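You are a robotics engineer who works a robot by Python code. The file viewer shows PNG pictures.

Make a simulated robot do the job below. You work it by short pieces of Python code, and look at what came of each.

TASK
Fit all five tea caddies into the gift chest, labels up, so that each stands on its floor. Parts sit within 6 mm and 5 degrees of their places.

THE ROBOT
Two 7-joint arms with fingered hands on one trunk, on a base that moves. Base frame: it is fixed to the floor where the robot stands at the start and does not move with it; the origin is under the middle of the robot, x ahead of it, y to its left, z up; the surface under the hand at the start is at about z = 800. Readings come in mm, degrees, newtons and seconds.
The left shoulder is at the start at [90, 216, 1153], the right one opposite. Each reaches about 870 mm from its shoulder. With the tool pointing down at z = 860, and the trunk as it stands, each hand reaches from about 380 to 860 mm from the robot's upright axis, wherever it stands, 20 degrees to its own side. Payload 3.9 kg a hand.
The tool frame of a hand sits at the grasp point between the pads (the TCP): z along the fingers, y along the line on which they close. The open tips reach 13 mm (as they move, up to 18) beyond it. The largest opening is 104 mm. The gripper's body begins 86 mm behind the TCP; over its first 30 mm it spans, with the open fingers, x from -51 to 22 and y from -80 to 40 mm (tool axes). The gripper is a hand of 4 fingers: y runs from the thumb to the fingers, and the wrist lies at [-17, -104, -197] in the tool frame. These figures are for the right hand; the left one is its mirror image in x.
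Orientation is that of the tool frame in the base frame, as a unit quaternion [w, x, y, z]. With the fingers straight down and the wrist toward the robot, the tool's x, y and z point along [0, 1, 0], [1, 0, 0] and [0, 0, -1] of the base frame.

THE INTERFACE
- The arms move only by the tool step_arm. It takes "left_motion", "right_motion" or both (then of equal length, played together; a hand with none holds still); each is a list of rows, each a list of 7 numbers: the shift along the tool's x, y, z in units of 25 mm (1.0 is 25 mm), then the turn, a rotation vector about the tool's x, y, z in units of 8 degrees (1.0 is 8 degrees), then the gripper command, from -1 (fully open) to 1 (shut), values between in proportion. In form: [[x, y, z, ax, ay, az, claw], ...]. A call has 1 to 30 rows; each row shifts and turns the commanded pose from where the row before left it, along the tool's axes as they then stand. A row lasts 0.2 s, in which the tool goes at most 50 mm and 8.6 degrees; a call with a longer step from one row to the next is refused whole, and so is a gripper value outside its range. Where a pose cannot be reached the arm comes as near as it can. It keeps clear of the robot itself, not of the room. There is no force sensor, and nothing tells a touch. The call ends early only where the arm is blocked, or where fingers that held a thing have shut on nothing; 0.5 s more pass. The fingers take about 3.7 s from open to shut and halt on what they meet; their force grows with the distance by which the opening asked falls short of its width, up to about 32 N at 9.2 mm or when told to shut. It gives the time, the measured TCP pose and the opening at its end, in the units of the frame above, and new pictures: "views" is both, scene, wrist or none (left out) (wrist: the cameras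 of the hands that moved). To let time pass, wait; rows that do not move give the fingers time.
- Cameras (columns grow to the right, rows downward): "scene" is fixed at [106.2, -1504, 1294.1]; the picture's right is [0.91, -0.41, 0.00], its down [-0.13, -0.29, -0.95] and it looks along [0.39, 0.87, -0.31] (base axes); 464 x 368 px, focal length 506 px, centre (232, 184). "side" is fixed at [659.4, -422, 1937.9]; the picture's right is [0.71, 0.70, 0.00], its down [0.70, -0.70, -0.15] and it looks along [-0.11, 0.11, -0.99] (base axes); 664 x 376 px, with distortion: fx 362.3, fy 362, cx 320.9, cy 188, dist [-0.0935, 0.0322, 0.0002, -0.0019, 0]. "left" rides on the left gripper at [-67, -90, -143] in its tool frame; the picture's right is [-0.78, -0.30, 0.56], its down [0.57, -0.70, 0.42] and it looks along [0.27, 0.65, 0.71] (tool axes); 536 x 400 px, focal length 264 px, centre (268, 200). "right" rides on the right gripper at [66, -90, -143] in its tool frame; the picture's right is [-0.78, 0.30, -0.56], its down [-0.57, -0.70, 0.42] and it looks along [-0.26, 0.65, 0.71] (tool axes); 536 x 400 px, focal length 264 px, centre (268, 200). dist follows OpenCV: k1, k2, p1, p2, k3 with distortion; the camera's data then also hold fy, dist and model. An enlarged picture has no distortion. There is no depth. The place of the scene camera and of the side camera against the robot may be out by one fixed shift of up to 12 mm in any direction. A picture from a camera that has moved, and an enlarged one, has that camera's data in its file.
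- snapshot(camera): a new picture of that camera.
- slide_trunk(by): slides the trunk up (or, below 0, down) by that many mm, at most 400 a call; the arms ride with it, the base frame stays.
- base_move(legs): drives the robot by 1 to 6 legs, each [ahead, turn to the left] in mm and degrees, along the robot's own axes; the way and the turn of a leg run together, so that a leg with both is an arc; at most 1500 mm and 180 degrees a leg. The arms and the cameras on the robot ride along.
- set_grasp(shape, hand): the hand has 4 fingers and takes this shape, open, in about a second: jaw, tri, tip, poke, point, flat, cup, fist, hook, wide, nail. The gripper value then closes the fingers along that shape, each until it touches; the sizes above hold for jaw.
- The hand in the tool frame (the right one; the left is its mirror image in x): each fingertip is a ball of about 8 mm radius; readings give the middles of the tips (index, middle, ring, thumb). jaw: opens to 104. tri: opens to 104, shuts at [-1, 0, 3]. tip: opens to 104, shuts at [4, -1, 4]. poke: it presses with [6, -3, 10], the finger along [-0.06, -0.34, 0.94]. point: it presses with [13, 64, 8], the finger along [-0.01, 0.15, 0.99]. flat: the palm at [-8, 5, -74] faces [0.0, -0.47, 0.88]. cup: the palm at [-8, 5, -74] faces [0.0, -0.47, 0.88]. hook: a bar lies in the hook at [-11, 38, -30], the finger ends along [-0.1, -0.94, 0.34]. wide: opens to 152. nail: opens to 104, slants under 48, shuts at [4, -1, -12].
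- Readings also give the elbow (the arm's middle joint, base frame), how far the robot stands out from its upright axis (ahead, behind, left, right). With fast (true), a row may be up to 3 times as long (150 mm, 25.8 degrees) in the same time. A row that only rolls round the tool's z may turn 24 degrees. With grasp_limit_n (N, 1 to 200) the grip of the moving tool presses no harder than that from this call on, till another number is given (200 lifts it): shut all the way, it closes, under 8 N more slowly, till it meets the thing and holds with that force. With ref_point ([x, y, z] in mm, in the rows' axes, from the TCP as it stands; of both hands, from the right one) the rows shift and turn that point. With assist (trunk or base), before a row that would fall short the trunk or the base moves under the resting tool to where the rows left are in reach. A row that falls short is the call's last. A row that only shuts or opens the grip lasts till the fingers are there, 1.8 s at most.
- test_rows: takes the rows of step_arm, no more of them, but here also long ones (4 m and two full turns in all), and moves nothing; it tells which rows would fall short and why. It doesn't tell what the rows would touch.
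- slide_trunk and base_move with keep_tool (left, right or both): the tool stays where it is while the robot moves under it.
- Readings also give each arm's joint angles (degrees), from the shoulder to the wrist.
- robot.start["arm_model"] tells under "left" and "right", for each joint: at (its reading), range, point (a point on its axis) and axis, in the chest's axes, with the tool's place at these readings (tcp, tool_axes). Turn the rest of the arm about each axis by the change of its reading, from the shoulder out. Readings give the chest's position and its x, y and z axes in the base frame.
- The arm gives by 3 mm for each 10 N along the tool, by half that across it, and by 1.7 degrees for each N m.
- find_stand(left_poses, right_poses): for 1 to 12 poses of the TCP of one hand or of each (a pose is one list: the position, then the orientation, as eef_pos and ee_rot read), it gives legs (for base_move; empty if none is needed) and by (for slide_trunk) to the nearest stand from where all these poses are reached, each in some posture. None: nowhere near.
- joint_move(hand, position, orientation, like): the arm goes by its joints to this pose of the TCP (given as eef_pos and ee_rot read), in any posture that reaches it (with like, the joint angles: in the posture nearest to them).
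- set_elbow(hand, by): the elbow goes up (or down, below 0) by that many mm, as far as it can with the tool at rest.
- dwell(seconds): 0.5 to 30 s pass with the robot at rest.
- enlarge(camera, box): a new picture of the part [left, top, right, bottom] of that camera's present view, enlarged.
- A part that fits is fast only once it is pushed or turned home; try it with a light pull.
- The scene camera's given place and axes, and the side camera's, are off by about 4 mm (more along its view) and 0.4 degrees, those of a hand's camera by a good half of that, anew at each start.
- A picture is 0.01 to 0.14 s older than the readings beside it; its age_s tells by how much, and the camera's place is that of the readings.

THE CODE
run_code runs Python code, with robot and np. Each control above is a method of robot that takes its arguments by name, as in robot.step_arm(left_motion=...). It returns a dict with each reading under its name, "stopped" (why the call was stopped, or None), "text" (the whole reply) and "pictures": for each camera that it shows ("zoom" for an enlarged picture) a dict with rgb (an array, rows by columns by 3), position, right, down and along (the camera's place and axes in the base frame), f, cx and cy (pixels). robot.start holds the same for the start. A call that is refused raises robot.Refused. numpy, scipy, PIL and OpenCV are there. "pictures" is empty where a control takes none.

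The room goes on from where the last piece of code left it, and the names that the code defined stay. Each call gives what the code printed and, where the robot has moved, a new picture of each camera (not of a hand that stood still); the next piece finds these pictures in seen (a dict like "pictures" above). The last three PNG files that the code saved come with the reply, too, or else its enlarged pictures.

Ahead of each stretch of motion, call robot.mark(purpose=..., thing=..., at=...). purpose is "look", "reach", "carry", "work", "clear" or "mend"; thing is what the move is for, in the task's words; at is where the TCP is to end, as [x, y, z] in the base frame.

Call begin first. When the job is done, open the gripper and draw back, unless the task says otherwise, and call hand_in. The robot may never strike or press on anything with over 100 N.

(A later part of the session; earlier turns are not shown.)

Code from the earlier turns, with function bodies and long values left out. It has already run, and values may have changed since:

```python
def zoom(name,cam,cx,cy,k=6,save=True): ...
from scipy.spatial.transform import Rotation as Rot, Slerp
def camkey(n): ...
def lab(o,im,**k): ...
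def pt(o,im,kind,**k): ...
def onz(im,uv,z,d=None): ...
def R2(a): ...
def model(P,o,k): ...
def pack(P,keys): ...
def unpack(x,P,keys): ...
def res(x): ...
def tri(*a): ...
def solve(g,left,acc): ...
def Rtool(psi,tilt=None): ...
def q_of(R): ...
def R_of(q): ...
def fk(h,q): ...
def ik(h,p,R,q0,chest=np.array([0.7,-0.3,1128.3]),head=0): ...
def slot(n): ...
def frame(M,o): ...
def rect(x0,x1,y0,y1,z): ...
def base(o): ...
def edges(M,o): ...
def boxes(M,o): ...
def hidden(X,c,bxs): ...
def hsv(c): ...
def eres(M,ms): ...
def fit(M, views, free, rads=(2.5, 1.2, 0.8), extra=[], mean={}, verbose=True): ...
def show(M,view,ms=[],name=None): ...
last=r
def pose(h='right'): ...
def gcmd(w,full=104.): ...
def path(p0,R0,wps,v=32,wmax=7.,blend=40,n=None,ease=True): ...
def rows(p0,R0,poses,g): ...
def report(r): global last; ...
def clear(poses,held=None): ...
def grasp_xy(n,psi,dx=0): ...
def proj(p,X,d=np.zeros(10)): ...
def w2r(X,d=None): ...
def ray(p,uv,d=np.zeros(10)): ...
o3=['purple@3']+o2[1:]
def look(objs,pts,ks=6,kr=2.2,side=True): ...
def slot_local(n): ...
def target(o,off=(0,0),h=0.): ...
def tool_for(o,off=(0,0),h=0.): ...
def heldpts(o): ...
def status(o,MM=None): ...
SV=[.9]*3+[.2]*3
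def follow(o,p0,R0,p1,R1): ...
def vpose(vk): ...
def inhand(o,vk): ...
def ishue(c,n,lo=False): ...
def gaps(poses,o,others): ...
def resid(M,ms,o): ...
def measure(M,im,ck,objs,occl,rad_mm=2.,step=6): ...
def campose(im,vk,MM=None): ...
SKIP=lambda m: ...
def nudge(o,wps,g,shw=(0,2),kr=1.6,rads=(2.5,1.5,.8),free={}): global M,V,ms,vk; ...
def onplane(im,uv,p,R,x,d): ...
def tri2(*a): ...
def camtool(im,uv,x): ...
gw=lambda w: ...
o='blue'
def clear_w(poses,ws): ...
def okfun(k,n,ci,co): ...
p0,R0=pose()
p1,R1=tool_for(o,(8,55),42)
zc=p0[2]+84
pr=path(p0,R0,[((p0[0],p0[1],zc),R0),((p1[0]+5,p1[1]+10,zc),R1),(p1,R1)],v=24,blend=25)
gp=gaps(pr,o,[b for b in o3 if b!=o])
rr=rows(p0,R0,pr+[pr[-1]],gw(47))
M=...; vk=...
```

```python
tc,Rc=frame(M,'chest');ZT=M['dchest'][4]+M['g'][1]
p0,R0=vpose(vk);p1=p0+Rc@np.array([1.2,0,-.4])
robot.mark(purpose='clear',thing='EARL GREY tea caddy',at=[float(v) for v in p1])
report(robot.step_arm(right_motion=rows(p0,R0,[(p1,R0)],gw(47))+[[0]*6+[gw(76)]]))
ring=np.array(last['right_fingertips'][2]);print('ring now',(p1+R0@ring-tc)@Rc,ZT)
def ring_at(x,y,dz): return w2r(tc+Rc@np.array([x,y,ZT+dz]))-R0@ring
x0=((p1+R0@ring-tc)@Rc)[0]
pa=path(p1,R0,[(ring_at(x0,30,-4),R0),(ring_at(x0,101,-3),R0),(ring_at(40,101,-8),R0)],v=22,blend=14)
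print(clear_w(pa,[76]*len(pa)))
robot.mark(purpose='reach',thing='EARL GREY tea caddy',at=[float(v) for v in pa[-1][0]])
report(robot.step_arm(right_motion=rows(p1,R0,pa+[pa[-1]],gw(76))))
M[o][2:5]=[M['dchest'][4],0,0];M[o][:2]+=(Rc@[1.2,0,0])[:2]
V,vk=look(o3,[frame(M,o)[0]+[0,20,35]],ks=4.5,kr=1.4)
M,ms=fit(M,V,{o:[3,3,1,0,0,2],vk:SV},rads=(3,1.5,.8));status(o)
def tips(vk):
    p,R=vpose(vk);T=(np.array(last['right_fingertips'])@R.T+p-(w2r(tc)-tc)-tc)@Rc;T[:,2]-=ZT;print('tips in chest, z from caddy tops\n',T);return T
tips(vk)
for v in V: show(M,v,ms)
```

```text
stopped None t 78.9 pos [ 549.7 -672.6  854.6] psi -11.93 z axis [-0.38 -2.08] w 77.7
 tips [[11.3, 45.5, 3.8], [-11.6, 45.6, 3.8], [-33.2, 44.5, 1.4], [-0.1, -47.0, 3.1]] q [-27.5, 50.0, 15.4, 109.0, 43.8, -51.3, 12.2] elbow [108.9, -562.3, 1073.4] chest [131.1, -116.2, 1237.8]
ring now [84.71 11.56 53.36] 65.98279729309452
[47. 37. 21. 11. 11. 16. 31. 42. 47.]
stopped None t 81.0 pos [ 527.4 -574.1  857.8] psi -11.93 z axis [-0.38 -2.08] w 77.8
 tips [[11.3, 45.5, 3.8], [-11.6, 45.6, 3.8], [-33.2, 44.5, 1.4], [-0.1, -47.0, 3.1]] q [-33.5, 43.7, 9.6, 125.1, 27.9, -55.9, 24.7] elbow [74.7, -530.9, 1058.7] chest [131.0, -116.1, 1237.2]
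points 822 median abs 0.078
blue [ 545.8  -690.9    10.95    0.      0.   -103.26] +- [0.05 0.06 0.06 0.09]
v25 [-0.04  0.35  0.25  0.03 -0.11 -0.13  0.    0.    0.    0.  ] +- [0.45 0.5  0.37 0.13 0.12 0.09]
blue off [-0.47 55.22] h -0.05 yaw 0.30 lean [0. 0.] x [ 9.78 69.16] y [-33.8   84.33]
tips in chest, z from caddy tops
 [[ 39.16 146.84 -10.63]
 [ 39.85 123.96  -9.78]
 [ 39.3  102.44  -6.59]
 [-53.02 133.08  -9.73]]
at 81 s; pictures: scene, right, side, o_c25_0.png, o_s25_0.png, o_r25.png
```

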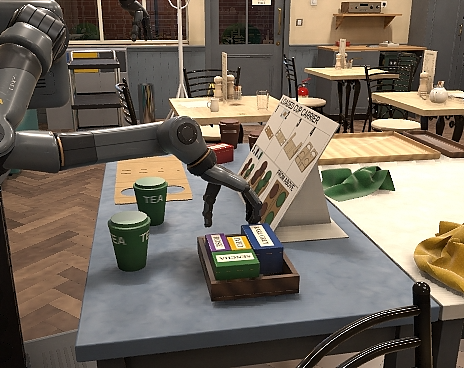

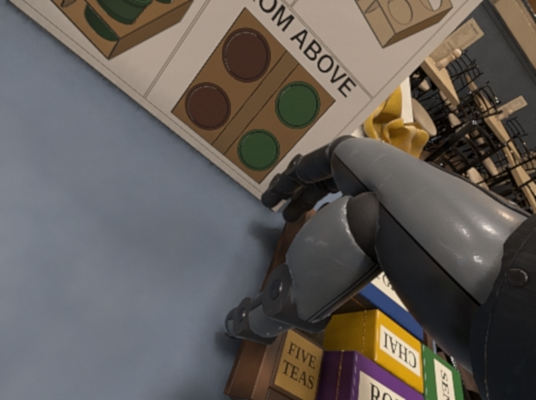

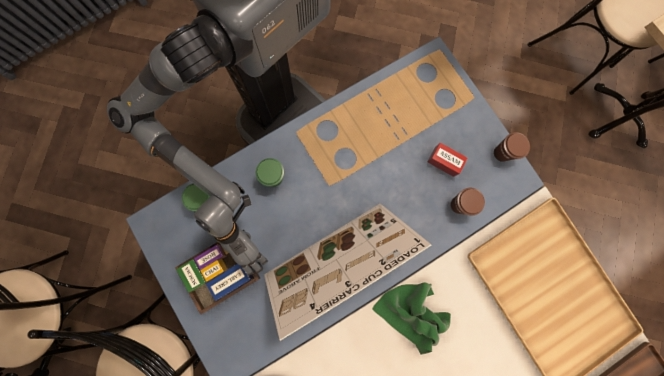

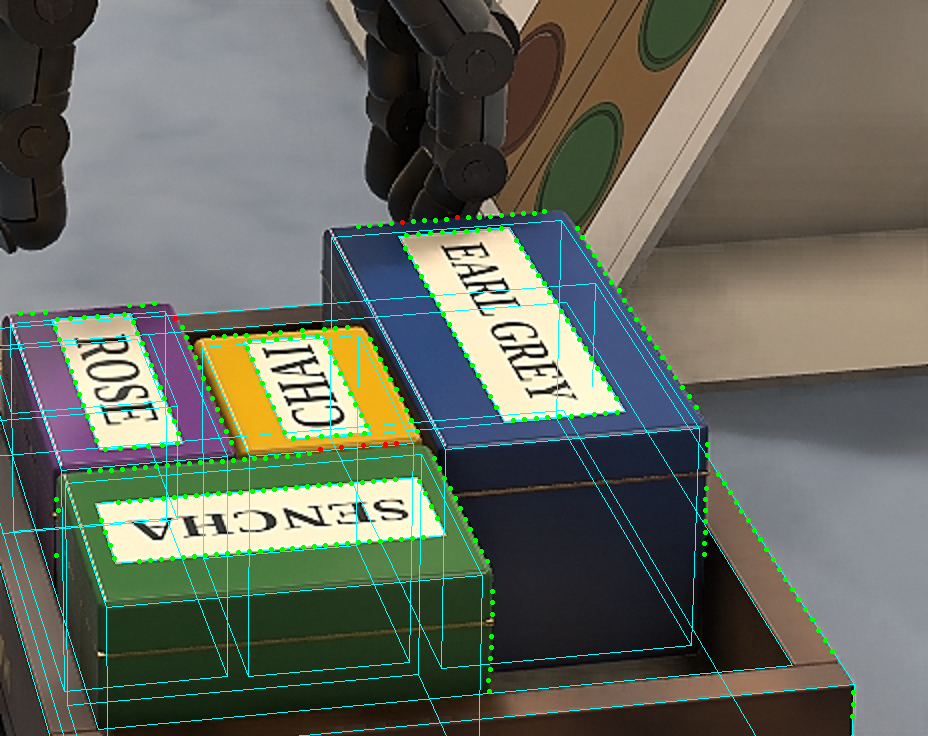

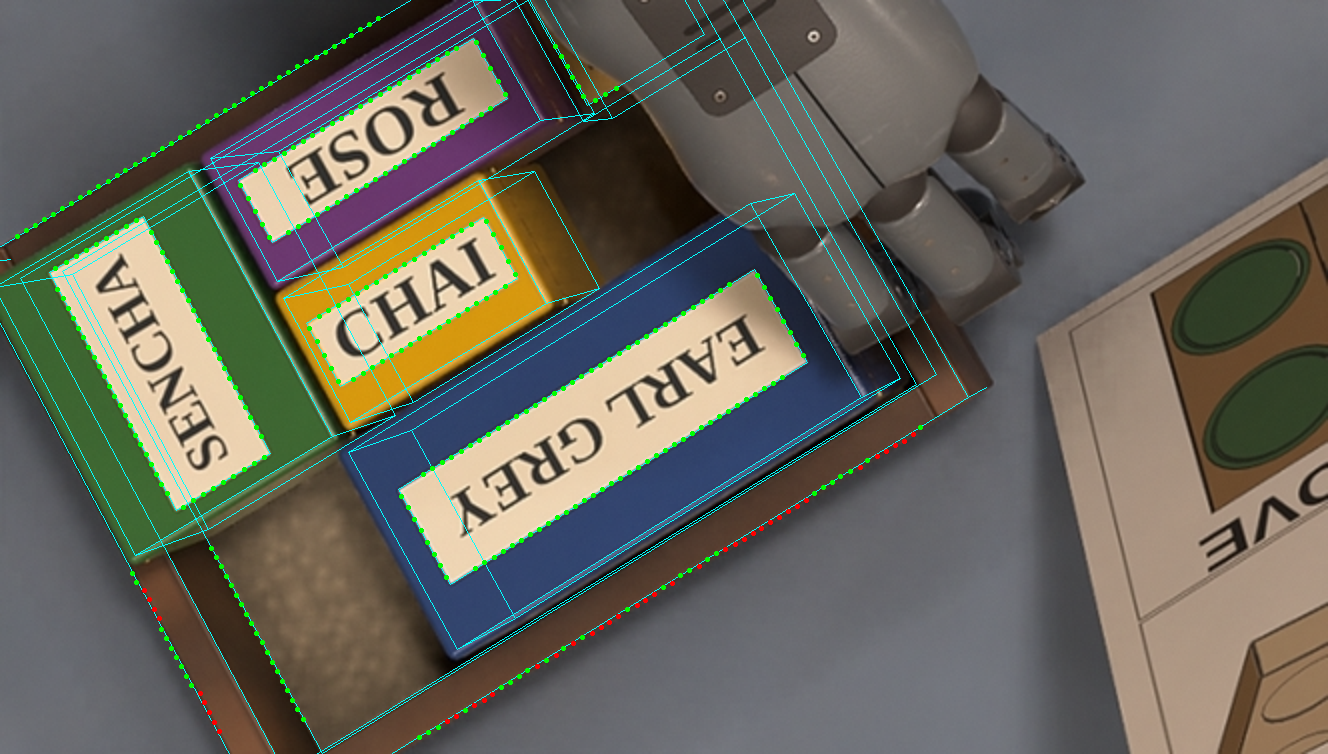

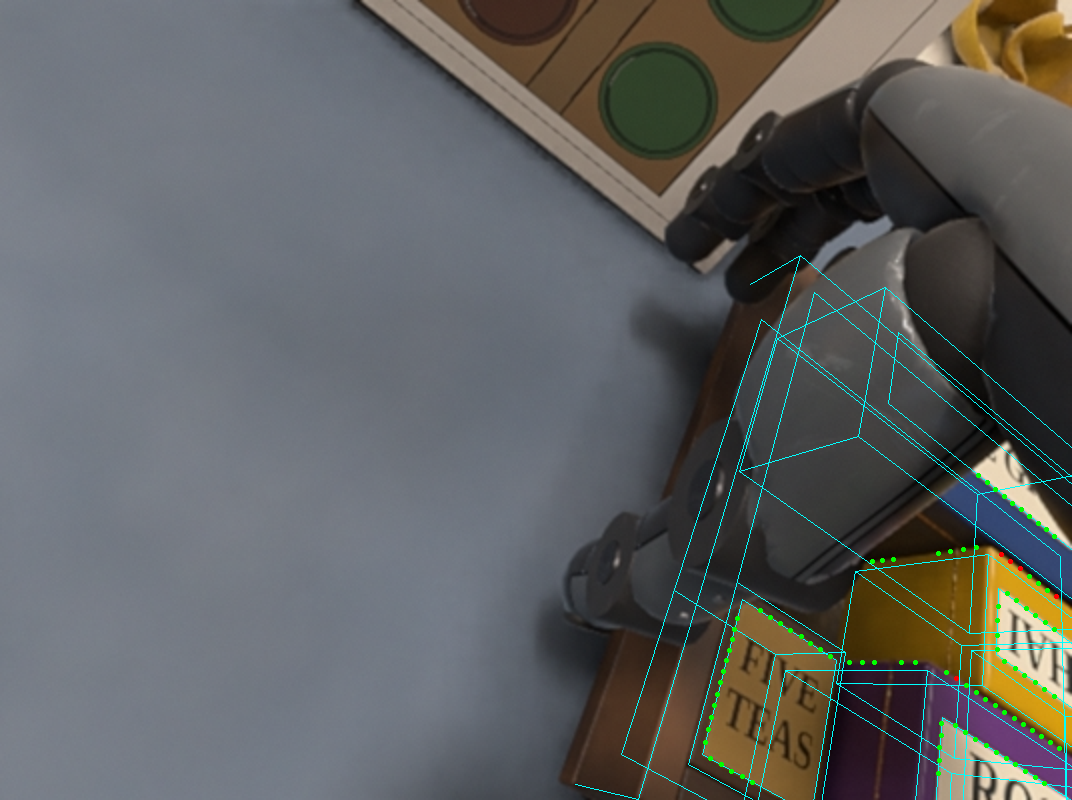

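```python
p0,R0=pose();p1=p0+Rc@np.array([.3,-59,-2.])
pa=path(p0,R0,[(p0+Rc@np.array([.3,-8,-2.]),R0),(p1,R0)],v=8,blend=4)
robot.mark(purpose='work',thing='EARL GREY tea caddy',at=[float(v) for v in p0+Rc@np.array([.3,-66,-2.])])
report(robot.step_arm(right_motion=rows(p0,R0,pa+[pa[-1]],gw(76))))
M[o][:2]+=(Rc@[0,-49,0])[:2]
V,vk=look(o3,[frame(M,o)[0]+[-20,10,35]],ks=4.5,kr=1.4)
M,ms=fit(M,V,{o:[5,5,1,0,0,3],vk:SV,'green':[1,1,0,0,0,1],'yellow':[1,1,0,0,0,1]},rads=(5,2.5,1.2,.8))
for b in(o,'green','yellow'): status(b)
tips(vk)
for v in V[:2]: show(M,v,ms)
```

```text
stopped None t 83.5 pos [ 513.8 -633.2  854.7] psi -11.93 z axis [-0.38 -2.08] w 77.8
 tips [[11.3, 45.5, 3.8], [-11.6, 45.6, 3.8], [-33.2, 44.5, 1.4], [-0.1, -47.0, 3.1]] q [-36.2, 46.8, 16.0, 119.4, 38.1, -51.1, 17.2] elbow [68.6, -543.2, 1079.2] chest [131.1, -116.0, 1237.2]
points 851 median abs 0.068
blue [ 533.34 -738.09   11.      0.      0.   -103.86] +- [0.05 0.08 0.06 0.09]
v26 [-0.06  0.38  0.07 -0.04 -0.05  0.03  0.    0.    0.    0.  ] +- [0.31 0.3  0.24 0.09 0.08 0.07]
green [ 457.39 -758.03   11.01    0.      0.    166.3 ] +- [0.05 0.06 0.15]
yellow [ 490.53 -703.89   11.      0.      0.     76.46] +- [0.04 0.08 0.17]
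blue off [-1.51  6.43] h 0.00 yaw -0.30 lean [0. 0.] x [ 8.74 68.12] y [-82.59  35.54]
green off [-0.78 -0.8 ] h 0.01 yaw -0.14 lean [0. 0.] x [-70.19   8.72] y [-90.04 -31.39]
yellow off [-1.22 -0.32] h -0.00 yaw 0.02 lean [0. 0.] x [-30.53   8.12] y [-29.72  29.08]
tips in chest, z from caddy tops
 [[ 39.76  86.55 -13.64]
 [ 40.52  63.68 -12.78]
 [ 40.04  42.16  -9.57]
 [-52.37  72.52 -12.69]]
at 84 s; pictures: scene, right, side, o_c26_0.png, o_s26_0.png
```

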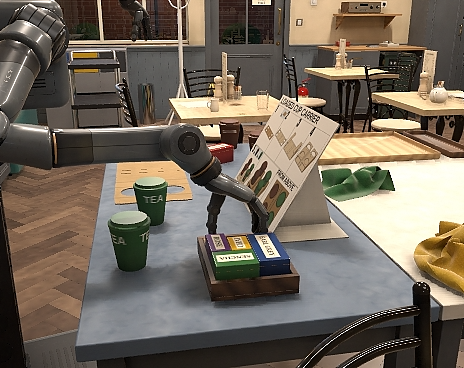

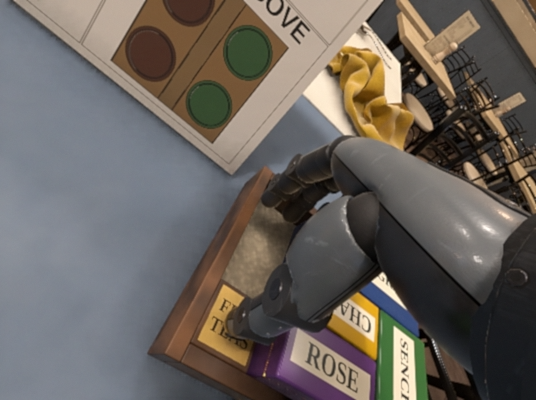

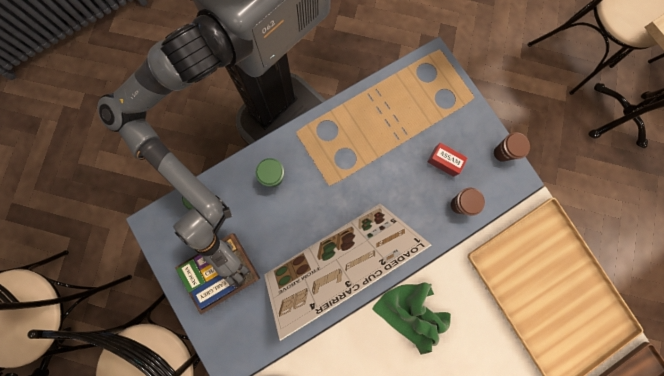

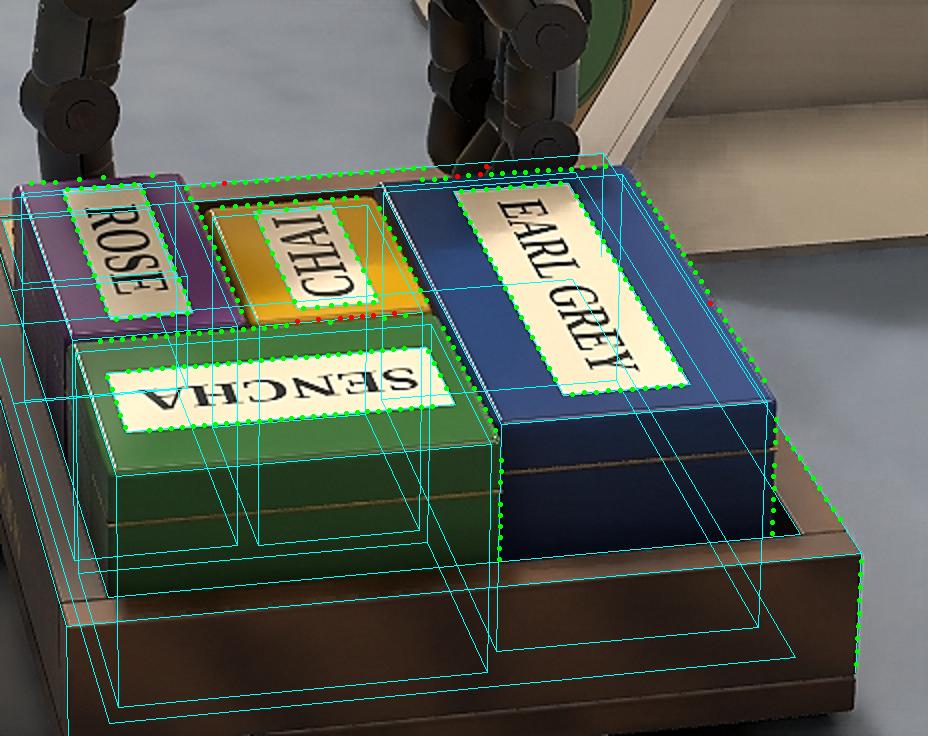

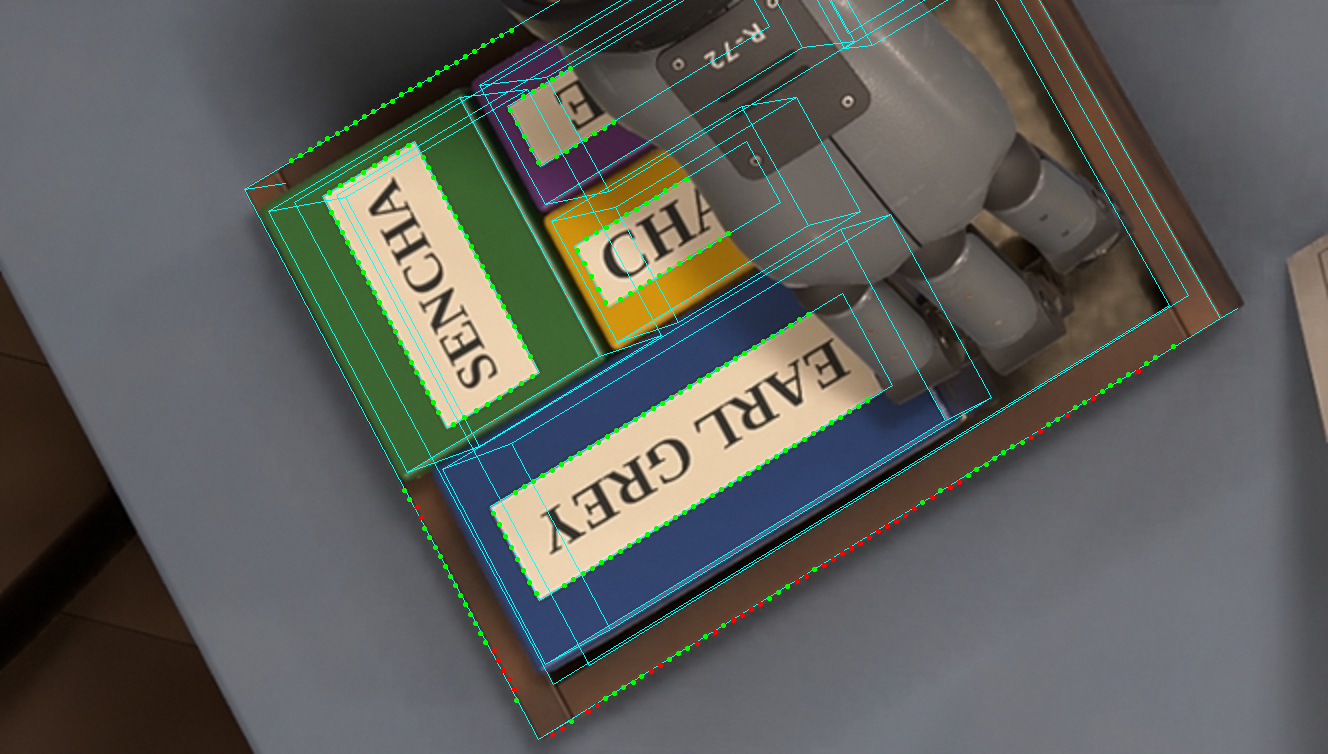

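```python
p0,R0=pose();pa=[(p0+Rc@np.array([0,-d,0]),R0) for d in(3,6,7.5,7.5)]
report(robot.step_arm(right_motion=rows(p0,R0,pa,gw(76))))
M[o][:2]+=(Rc@[0,-7.3,0])[:2]
V,vk=look(o3,[frame(M,o)[0]+[-20,10,35]],ks=4.5,kr=1.4)
M,ms=fit(M,V,{o:[5,5,1,0,0,3],vk:SV,'green':[1,1,0,0,0,1],'yellow':[1,1,0,0,0,1]},rads=(2.5,1.2,.8))
for b in(o,'green','yellow'): status(b)
tips(vk)
```

```text
stopped None t 84.7 pos [ 511.3 -639.9  853.6] psi -11.7 z axis [-0.54 -2.06] w 77.8
 tips [[11.3, 45.5, 3.8], [-11.6, 45.6, 3.8], [-34.1, 46.6, -0.4], [-0.1, -47.0, 3.1]] q [-36.5, 47.4, 16.8, 118.5, 39.8, -50.5, 15.9] elbow [66.4, -548.2, 1082.0] chest [131.3, -115.2, 1236.7]
points 794 median abs 0.072
blue [ 531.99 -745.02   10.9     0.      0.   -104.02] +- [0.05 0.08 0.06 0.09]
v27 [-0.57  1.02  0.51 -0.09  0.01 -0.02  0.    0.    0.    0.  ] +- [0.32 0.28 0.23 0.09 0.09 0.06]
green [ 457.44 -757.99   11.01    0.      0.    166.31] +- [0.05 0.06 0.15]
yellow [ 490.57 -703.85   11.      0.      0.     76.51] +- [0.05 0.09 0.18]
blue off [-1.21 -0.63] h -0.10 yaw -0.46 lean [0. 0.] x [ 8.87 68.59] y [-89.73  28.57]
green off [-0.75 -0.76] h 0.01 yaw -0.13 lean [0. 0.] x [-70.15   8.75] y [-89.99 -31.34]
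yellow off [-1.2  -0.27] h -0.00 yaw 0.07 lean [0. 0.] x [-30.54   8.17] y [-29.69  29.15]
tips in chest, z from caddy tops
 [[ 38.59  79.77 -15.78]
 [ 39.45  56.9  -14.95]
 [ 41.2   34.62  -9.94]
 [-53.48  65.33 -14.61]]
at 85 s; pictures: scene, right, side, 199_zoom.png, 200_zoom.png, 201_zoom.png
```

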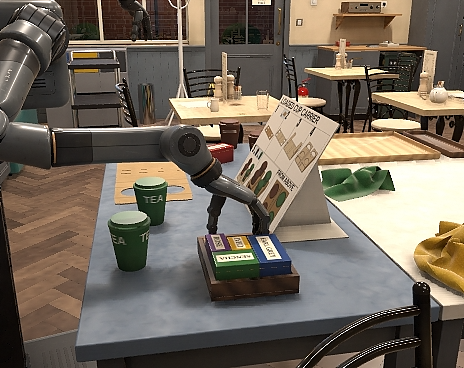

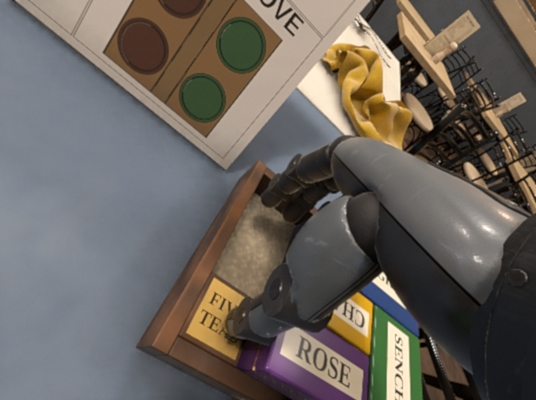

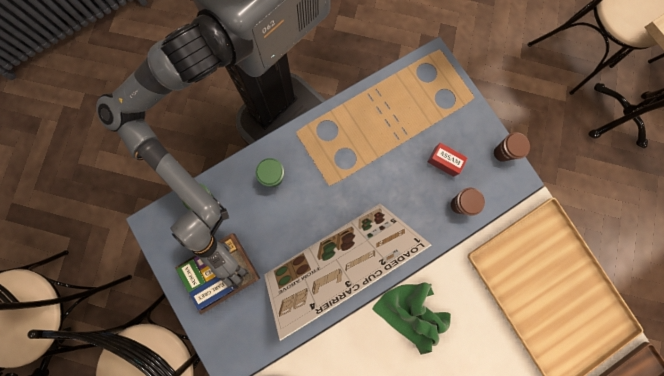

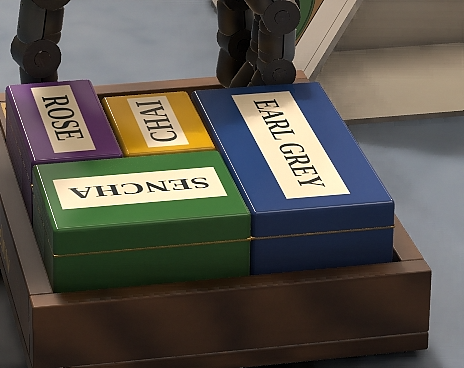

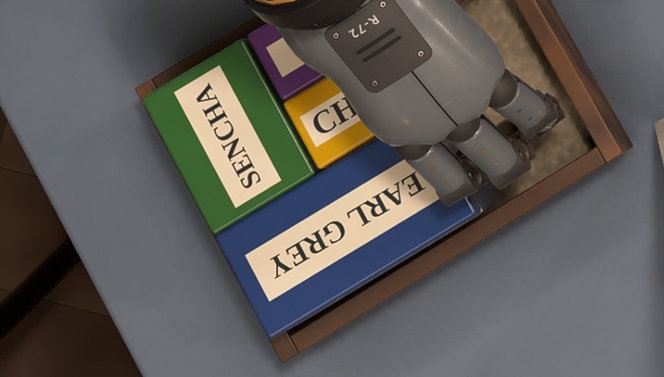

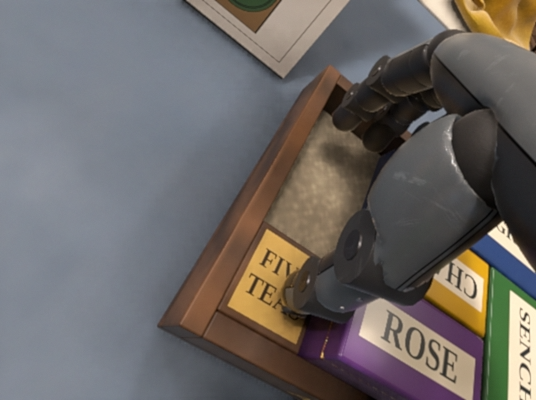

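```python
M['blue'][2]=11.
o='red';p0,R0=pose();Rg=Rtool(M[o][5]+.7);G=w2r(np.r_[M[o][:2],M['g'][0]+M['g'][1]-10.5])+Rg[:,0]*10
pr=path(p0,R0,[(p0+Rc@np.array([0,7,85]),R0),(np.array([600,-270,945.]),Rtool(3)),(G+[-3,-8,95],Rg),(G+[0,0,36],Rg)],v=36,blend=40)
pr=[(p0+Rc@np.array([0,3,1]),R0)]+pr
pr[1]=(pr[1][0]+Rc@np.array([0,3,0]),pr[1][1]);pr[2]=(pr[2][0]+Rc@np.array([0,2,0]),pr[2][1])
ws=np.r_[[76]*6,np.linspace(76,122,len(pr)-14),[122]*8]
print(len(pr),clear_w(pr,ws),clear_w([(G,Rg)],[122]))
t=robot.test_rows(right_motion=rows(p0,R0,pr+[(G,Rg)],0))['text'];print(t)
if 'short' not in t and clear_w(pr,ws).min()>20:
    robot.mark(purpose='reach',thing='ASSAM tea caddy',at=[float(v) for v in G])
    report(robot.step_arm(right_motion=rows(p0,R0,pr,[gw(w) for w in ws])));print(G)
    V,vk=look(o3,[frame(M,o)[0]+[0,0,40],tc+[0,0,35]],ks=4,kr=1.4)
    M,ms=fit(M,V,{**{b:[1,1,0,0,0,1] for b in('purple@3','yellow','green','blue')},'chest':[1,1,1],o:[5,5,0,0,0,5],vk:SV},rads=(2.5,1.2,.8))
    for b in('purple@3','yellow','green','blue'): status(b)
    inhand(o,vk)
    for i in(3,4): show(M,V[i],ms)
```

```text
28 [56. 60. 70. 83. 88. 88. 89. 87. 85. 80. 74. 77. 79. 77. 74. 69. 61. 54. 55. 74. 98. 79. 62. 50. 47. 39. 32. 33.] [34.]
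every row is in reach
right fingertips at the last pose, as now bent (base frame): [[801.0, 77.0, 844.0], [807.0, 56.0, 843.0], [813.0, 34.0, 847.0], [714.0, 41.0, 844.0]]
stopped None t 90.8 pos [759.9  55.5 883.9] psi 15.53 z axis [-0.14  0.39] w 122.1
 tips [[12.8, 68.0, -2.3], [-11.0, 69.8, -1.2], [-35.9, 69.5, -6.0], [-0.6, -69.1, -4.8]] q [58.2, 1.2, -63.7, 61.4, 21.7, -63.8, 58.9] elbow [456.3, -271.9, 1089.1] chest [131.3, -115.1, 1237.0]
[754.56  54.9  842.6 ]
points 887 median abs 0.062
purple@3 [ 454.51 -684.42   11.05    0.      0.   -103.34] +- [0.05 0.07 0.13]
yellow [ 490.48 -703.84   11.      0.      0.     76.36] +- [0.05 0.07 0.18]
green [ 457.31 -758.06   11.01    0.      0.    166.3 ] +- [0.05 0.06 0.16]
blue [ 531.81 -745.08   11.      0.      0.   -103.95] +- [0.05 0.06 0.09]
chest [ 501.46 -706.11  -13.56] +- [0.07 0.08 0.06]
red [757.78  45.72   0.     0.     0.    15.29] +- [0.06 0.06 0.13]
v28 [-0.73  0.34  0.16  0.01  0.18 -0.09  0.    0.    0.    0.  ] +- [0.52 0.58 0.33 0.14 0.13 0.16]
purple@3 off [-0.8   0.09] h 0.05 yaw 0.22 lean [0. 0.] x [-70.19 -31.26] y [-29.24  49.39]
yellow off [-1.22 -0.37] h -0.00 yaw -0.08 lean [0. 0.] x [-30.56   8.15] y [-29.79  29.05]
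green off [-0.78 -0.94] h 0.01 yaw -0.14 lean [0. 0.] x [-70.19   8.71] y [-90.17 -31.52]
blue off [-1.3  -0.81] h 0.00 yaw -0.39 lean [0. 0.] x [ 8.85 68.43] y [-89.88  28.35]
top centre in tool [-10.21  -4.55  29.7 ] up [ 0.59 -0.11] yaw 90.24
at 91 s; pictures: scene, right, side, o_s28_1.png, o_r28.png
```

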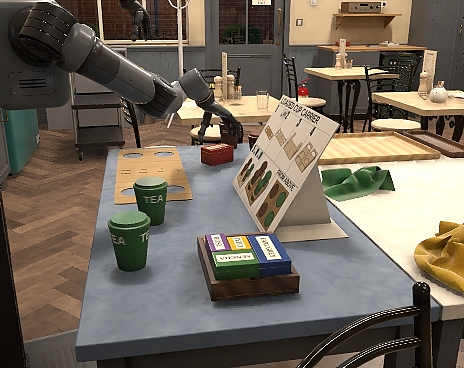

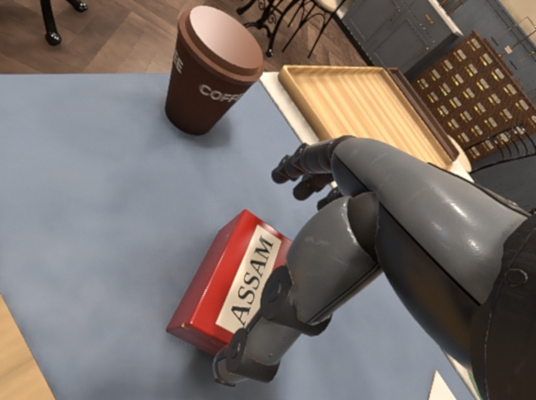

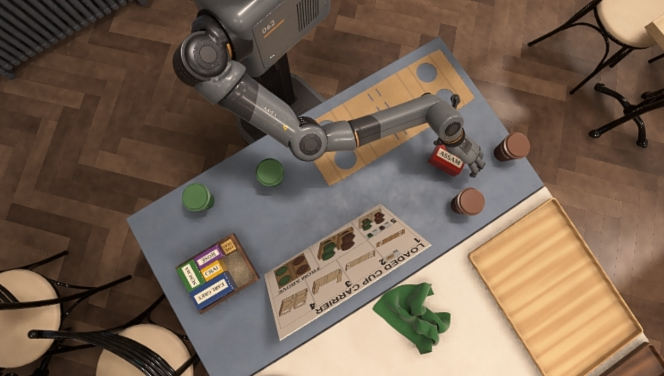

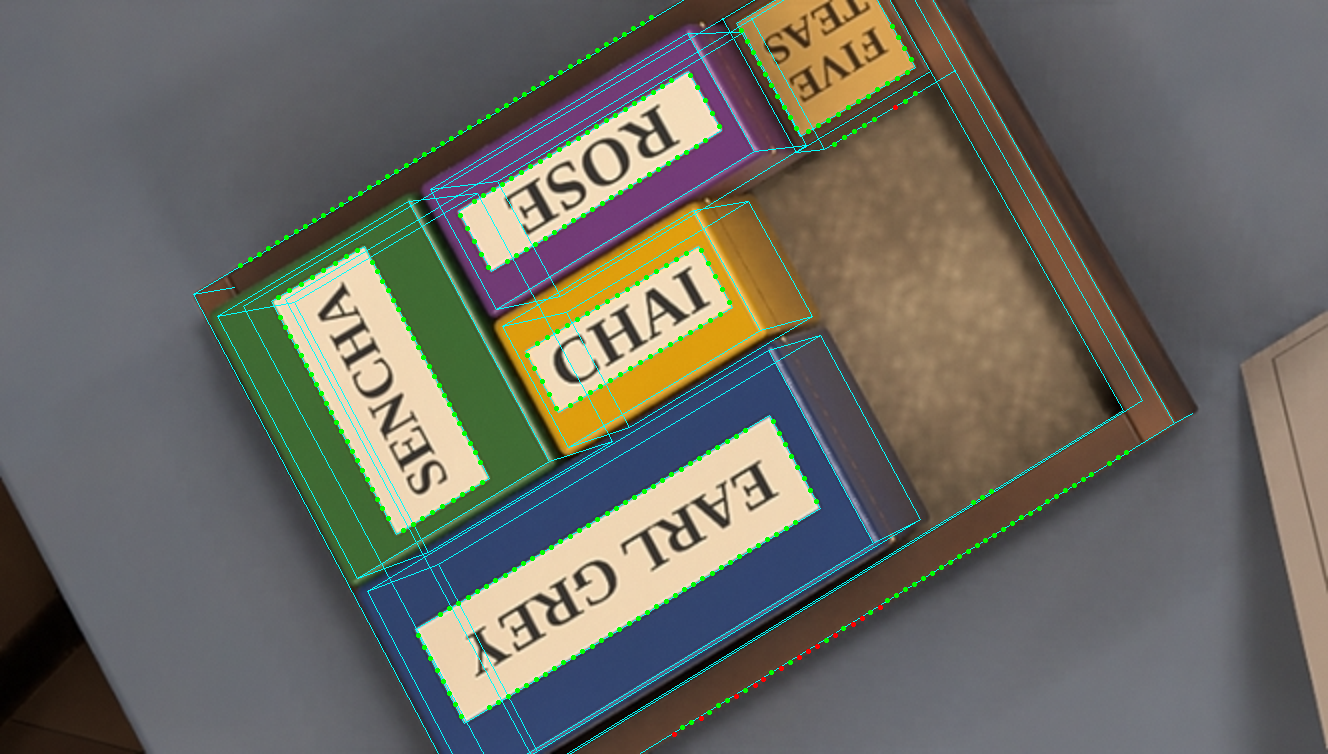

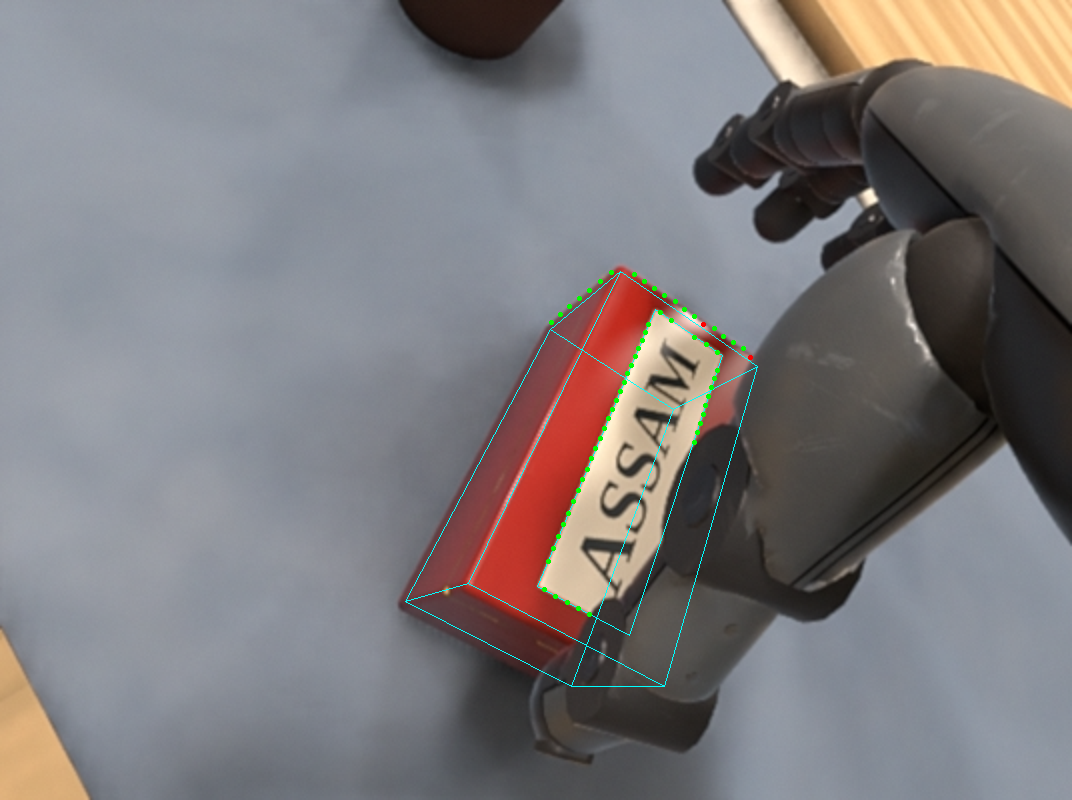

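```python
p0,R0=vpose(vk);Rg=Rtool(M[o][5]+.5);G=w2r(np.r_[M[o][:2],M['g'][0]+M['g'][1]-10.5])+Rg[:,0]*10+Rg[:,1]*-1.5
pr=path(p0,R0,[(G+[0,0,20],Rg),(G,Rg)],v=16,blend=10)
report(robot.step_arm(right_motion=rows(p0,R0,pr,gw(120))+[[0]*6+[gw(88)]]*2,grasp_limit_n=18));print(p0,G)
V,vk=look(o3,[frame(M,o)[0]+[0,0,50]],ks=6,kr=1.4)
M,ms=fit(M,V,{o:[5,5,1,2,2,5],vk:SV},rads=(3,1.5,.8))
for v in V: show(M,v,ms)
inhand(o,vk)
```

```text
stopped None t 93.3 pos [755.1  52.3 843.7] psi 16.01 z axis [ 0.3  -0.37] w 103.4
 tips [[12.0, 60.6, 2.1], [-11.1, 56.1, 4.1], [-34.4, 55.2, 0.5], [-1.2, -60.3, 1.0]] q [55.6, -0.4, -66.2, 57.3, 18.9, -59.3, 60.1] elbow [444.9, -265.8, 1077.1] chest [131.3, -115.4, 1237.1]
[759.15  56.13 882.9 ] [753.2   54.57 842.6 ]
points 202 median abs 0.041
red [756.92  44.78  -0.01   0.03   0.02  15.87] +- [0.12 0.2  0.06 0.16 0.11 0.17]
v29 [-0.67  0.1   0.1  -0.03  0.12 -0.12  0.    0.    0.    0.  ] +- [0.48 0.54 0.38 0.15 0.15 0.17]
top centre in tool [ -8.87  -0.52 -10.06] up [-0.31  0.18] yaw 90.12
at 93 s; pictures: scene, right, side, o_c29_0.png, o_s29_0.png, o_r29.png
```

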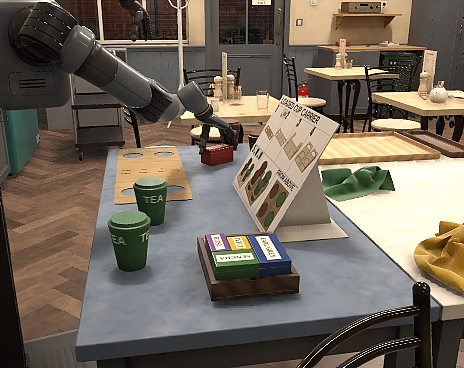

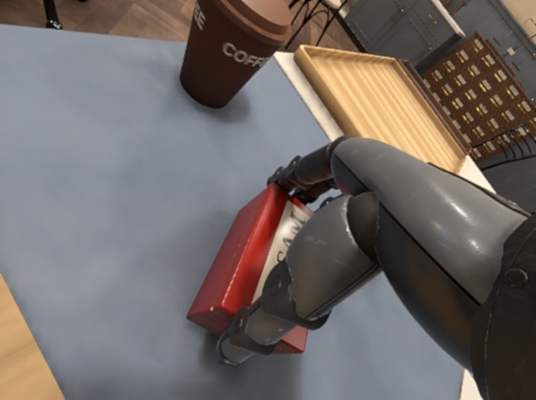

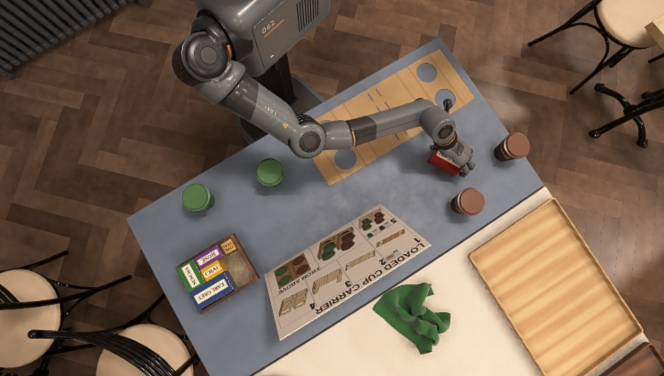

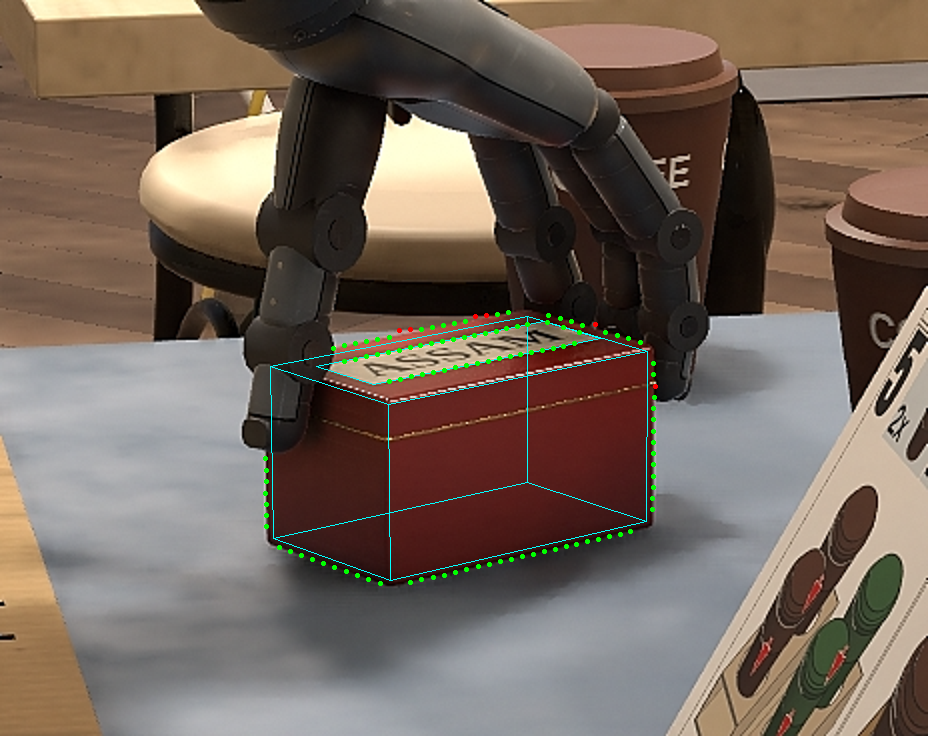

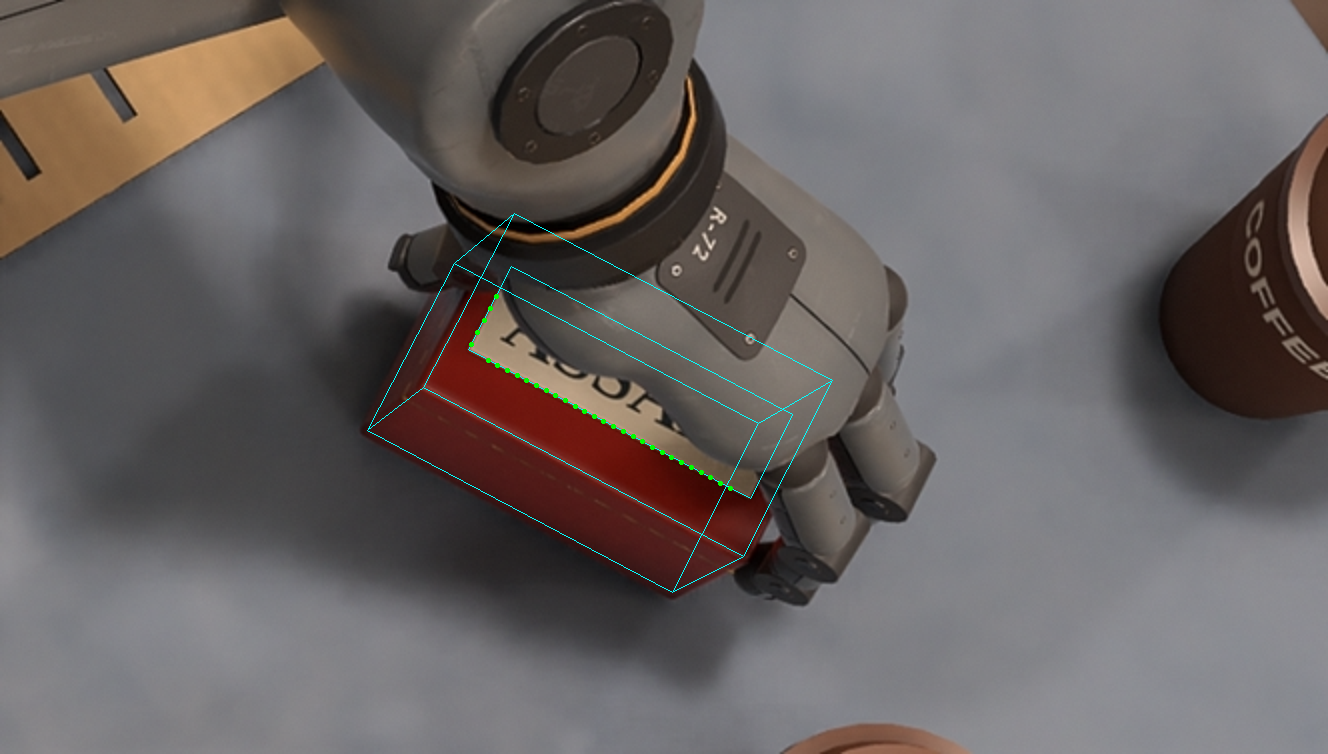

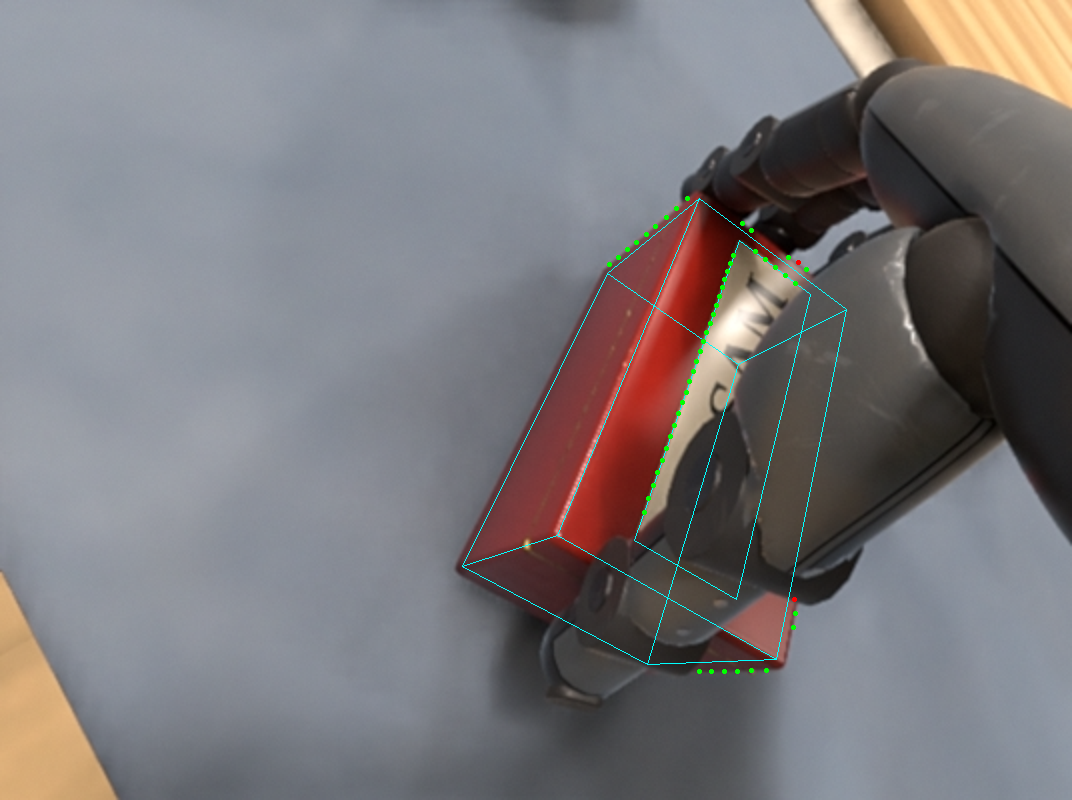

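```python
def incam(o,vk):
    c,Rk=campose('r'+vk[1:],vk);t,R=frame(M,o);return Rk@(t+R[:,2]*55-c),Rk@R
ic0=incam(o,vk)
p0,R0=pose();pa=[(p0+[0,0,d],R0) for d in(4,11,17,17)]
robot.mark(purpose='carry',thing='ASSAM tea caddy',at=[float(v) for v in tool_for(o)[0]])
report(robot.step_arm(right_motion=rows(p0,R0,pa,gw(88))));follow(o,p0,R0,*pa[-1])
V,vk=look(o3,[frame(M,o)[0]+[0,0,40]],ks=6,kr=1.4)
M,ms=fit(M,V,{o:[5,5,5,3,3,5],vk:SV},rads=(4,2,.8));inhand(o,vk)
ic1=incam(o,vk);print('slip',ic1[0]-ic0[0],np.degrees(Rot.from_matrix(ic0[1].T@ic1[1]).as_rotvec()))
for i in(0,2): show(M,V[i],ms)
```

```text
stopped None t 94.6 pos [754.1  51.3 859.9] psi 16.1 z axis [ 0.23 -0.46] w 94.9
 tips [[11.9, 55.3, 3.4], [-10.6, 55.0, 3.9], [-33.9, 53.0, 0.4], [0.5, -55.6, 3.5]] q [56.8, 1.3, -66.3, 60.5, 20.5, -61.7, 60.3] elbow [453.1, -273.7, 1084.4] chest [131.3, -115.4, 1236.9]
points 217 median abs 0.044
red [755.84  46.58   1.94   2.82   1.41  15.83] +- [0.1  0.19 0.06 0.16 0.1  0.16]
v30 [-0.68 -0.35 -0.16 -0.12  0.15 -0.1   0.    0.    0.    0.  ] +- [0.5  0.55 0.36 0.15 0.14 0.17]
top centre in tool [-9.58  0.3   4.69] up [-3.39  0.7 ] yaw 90.31
slip [-7.71  5.84 10.37] [ 3.13  0.5  -0.12]
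at 95 s; pictures: scene, right, side, o_c30_0.png, o_r30.png
```

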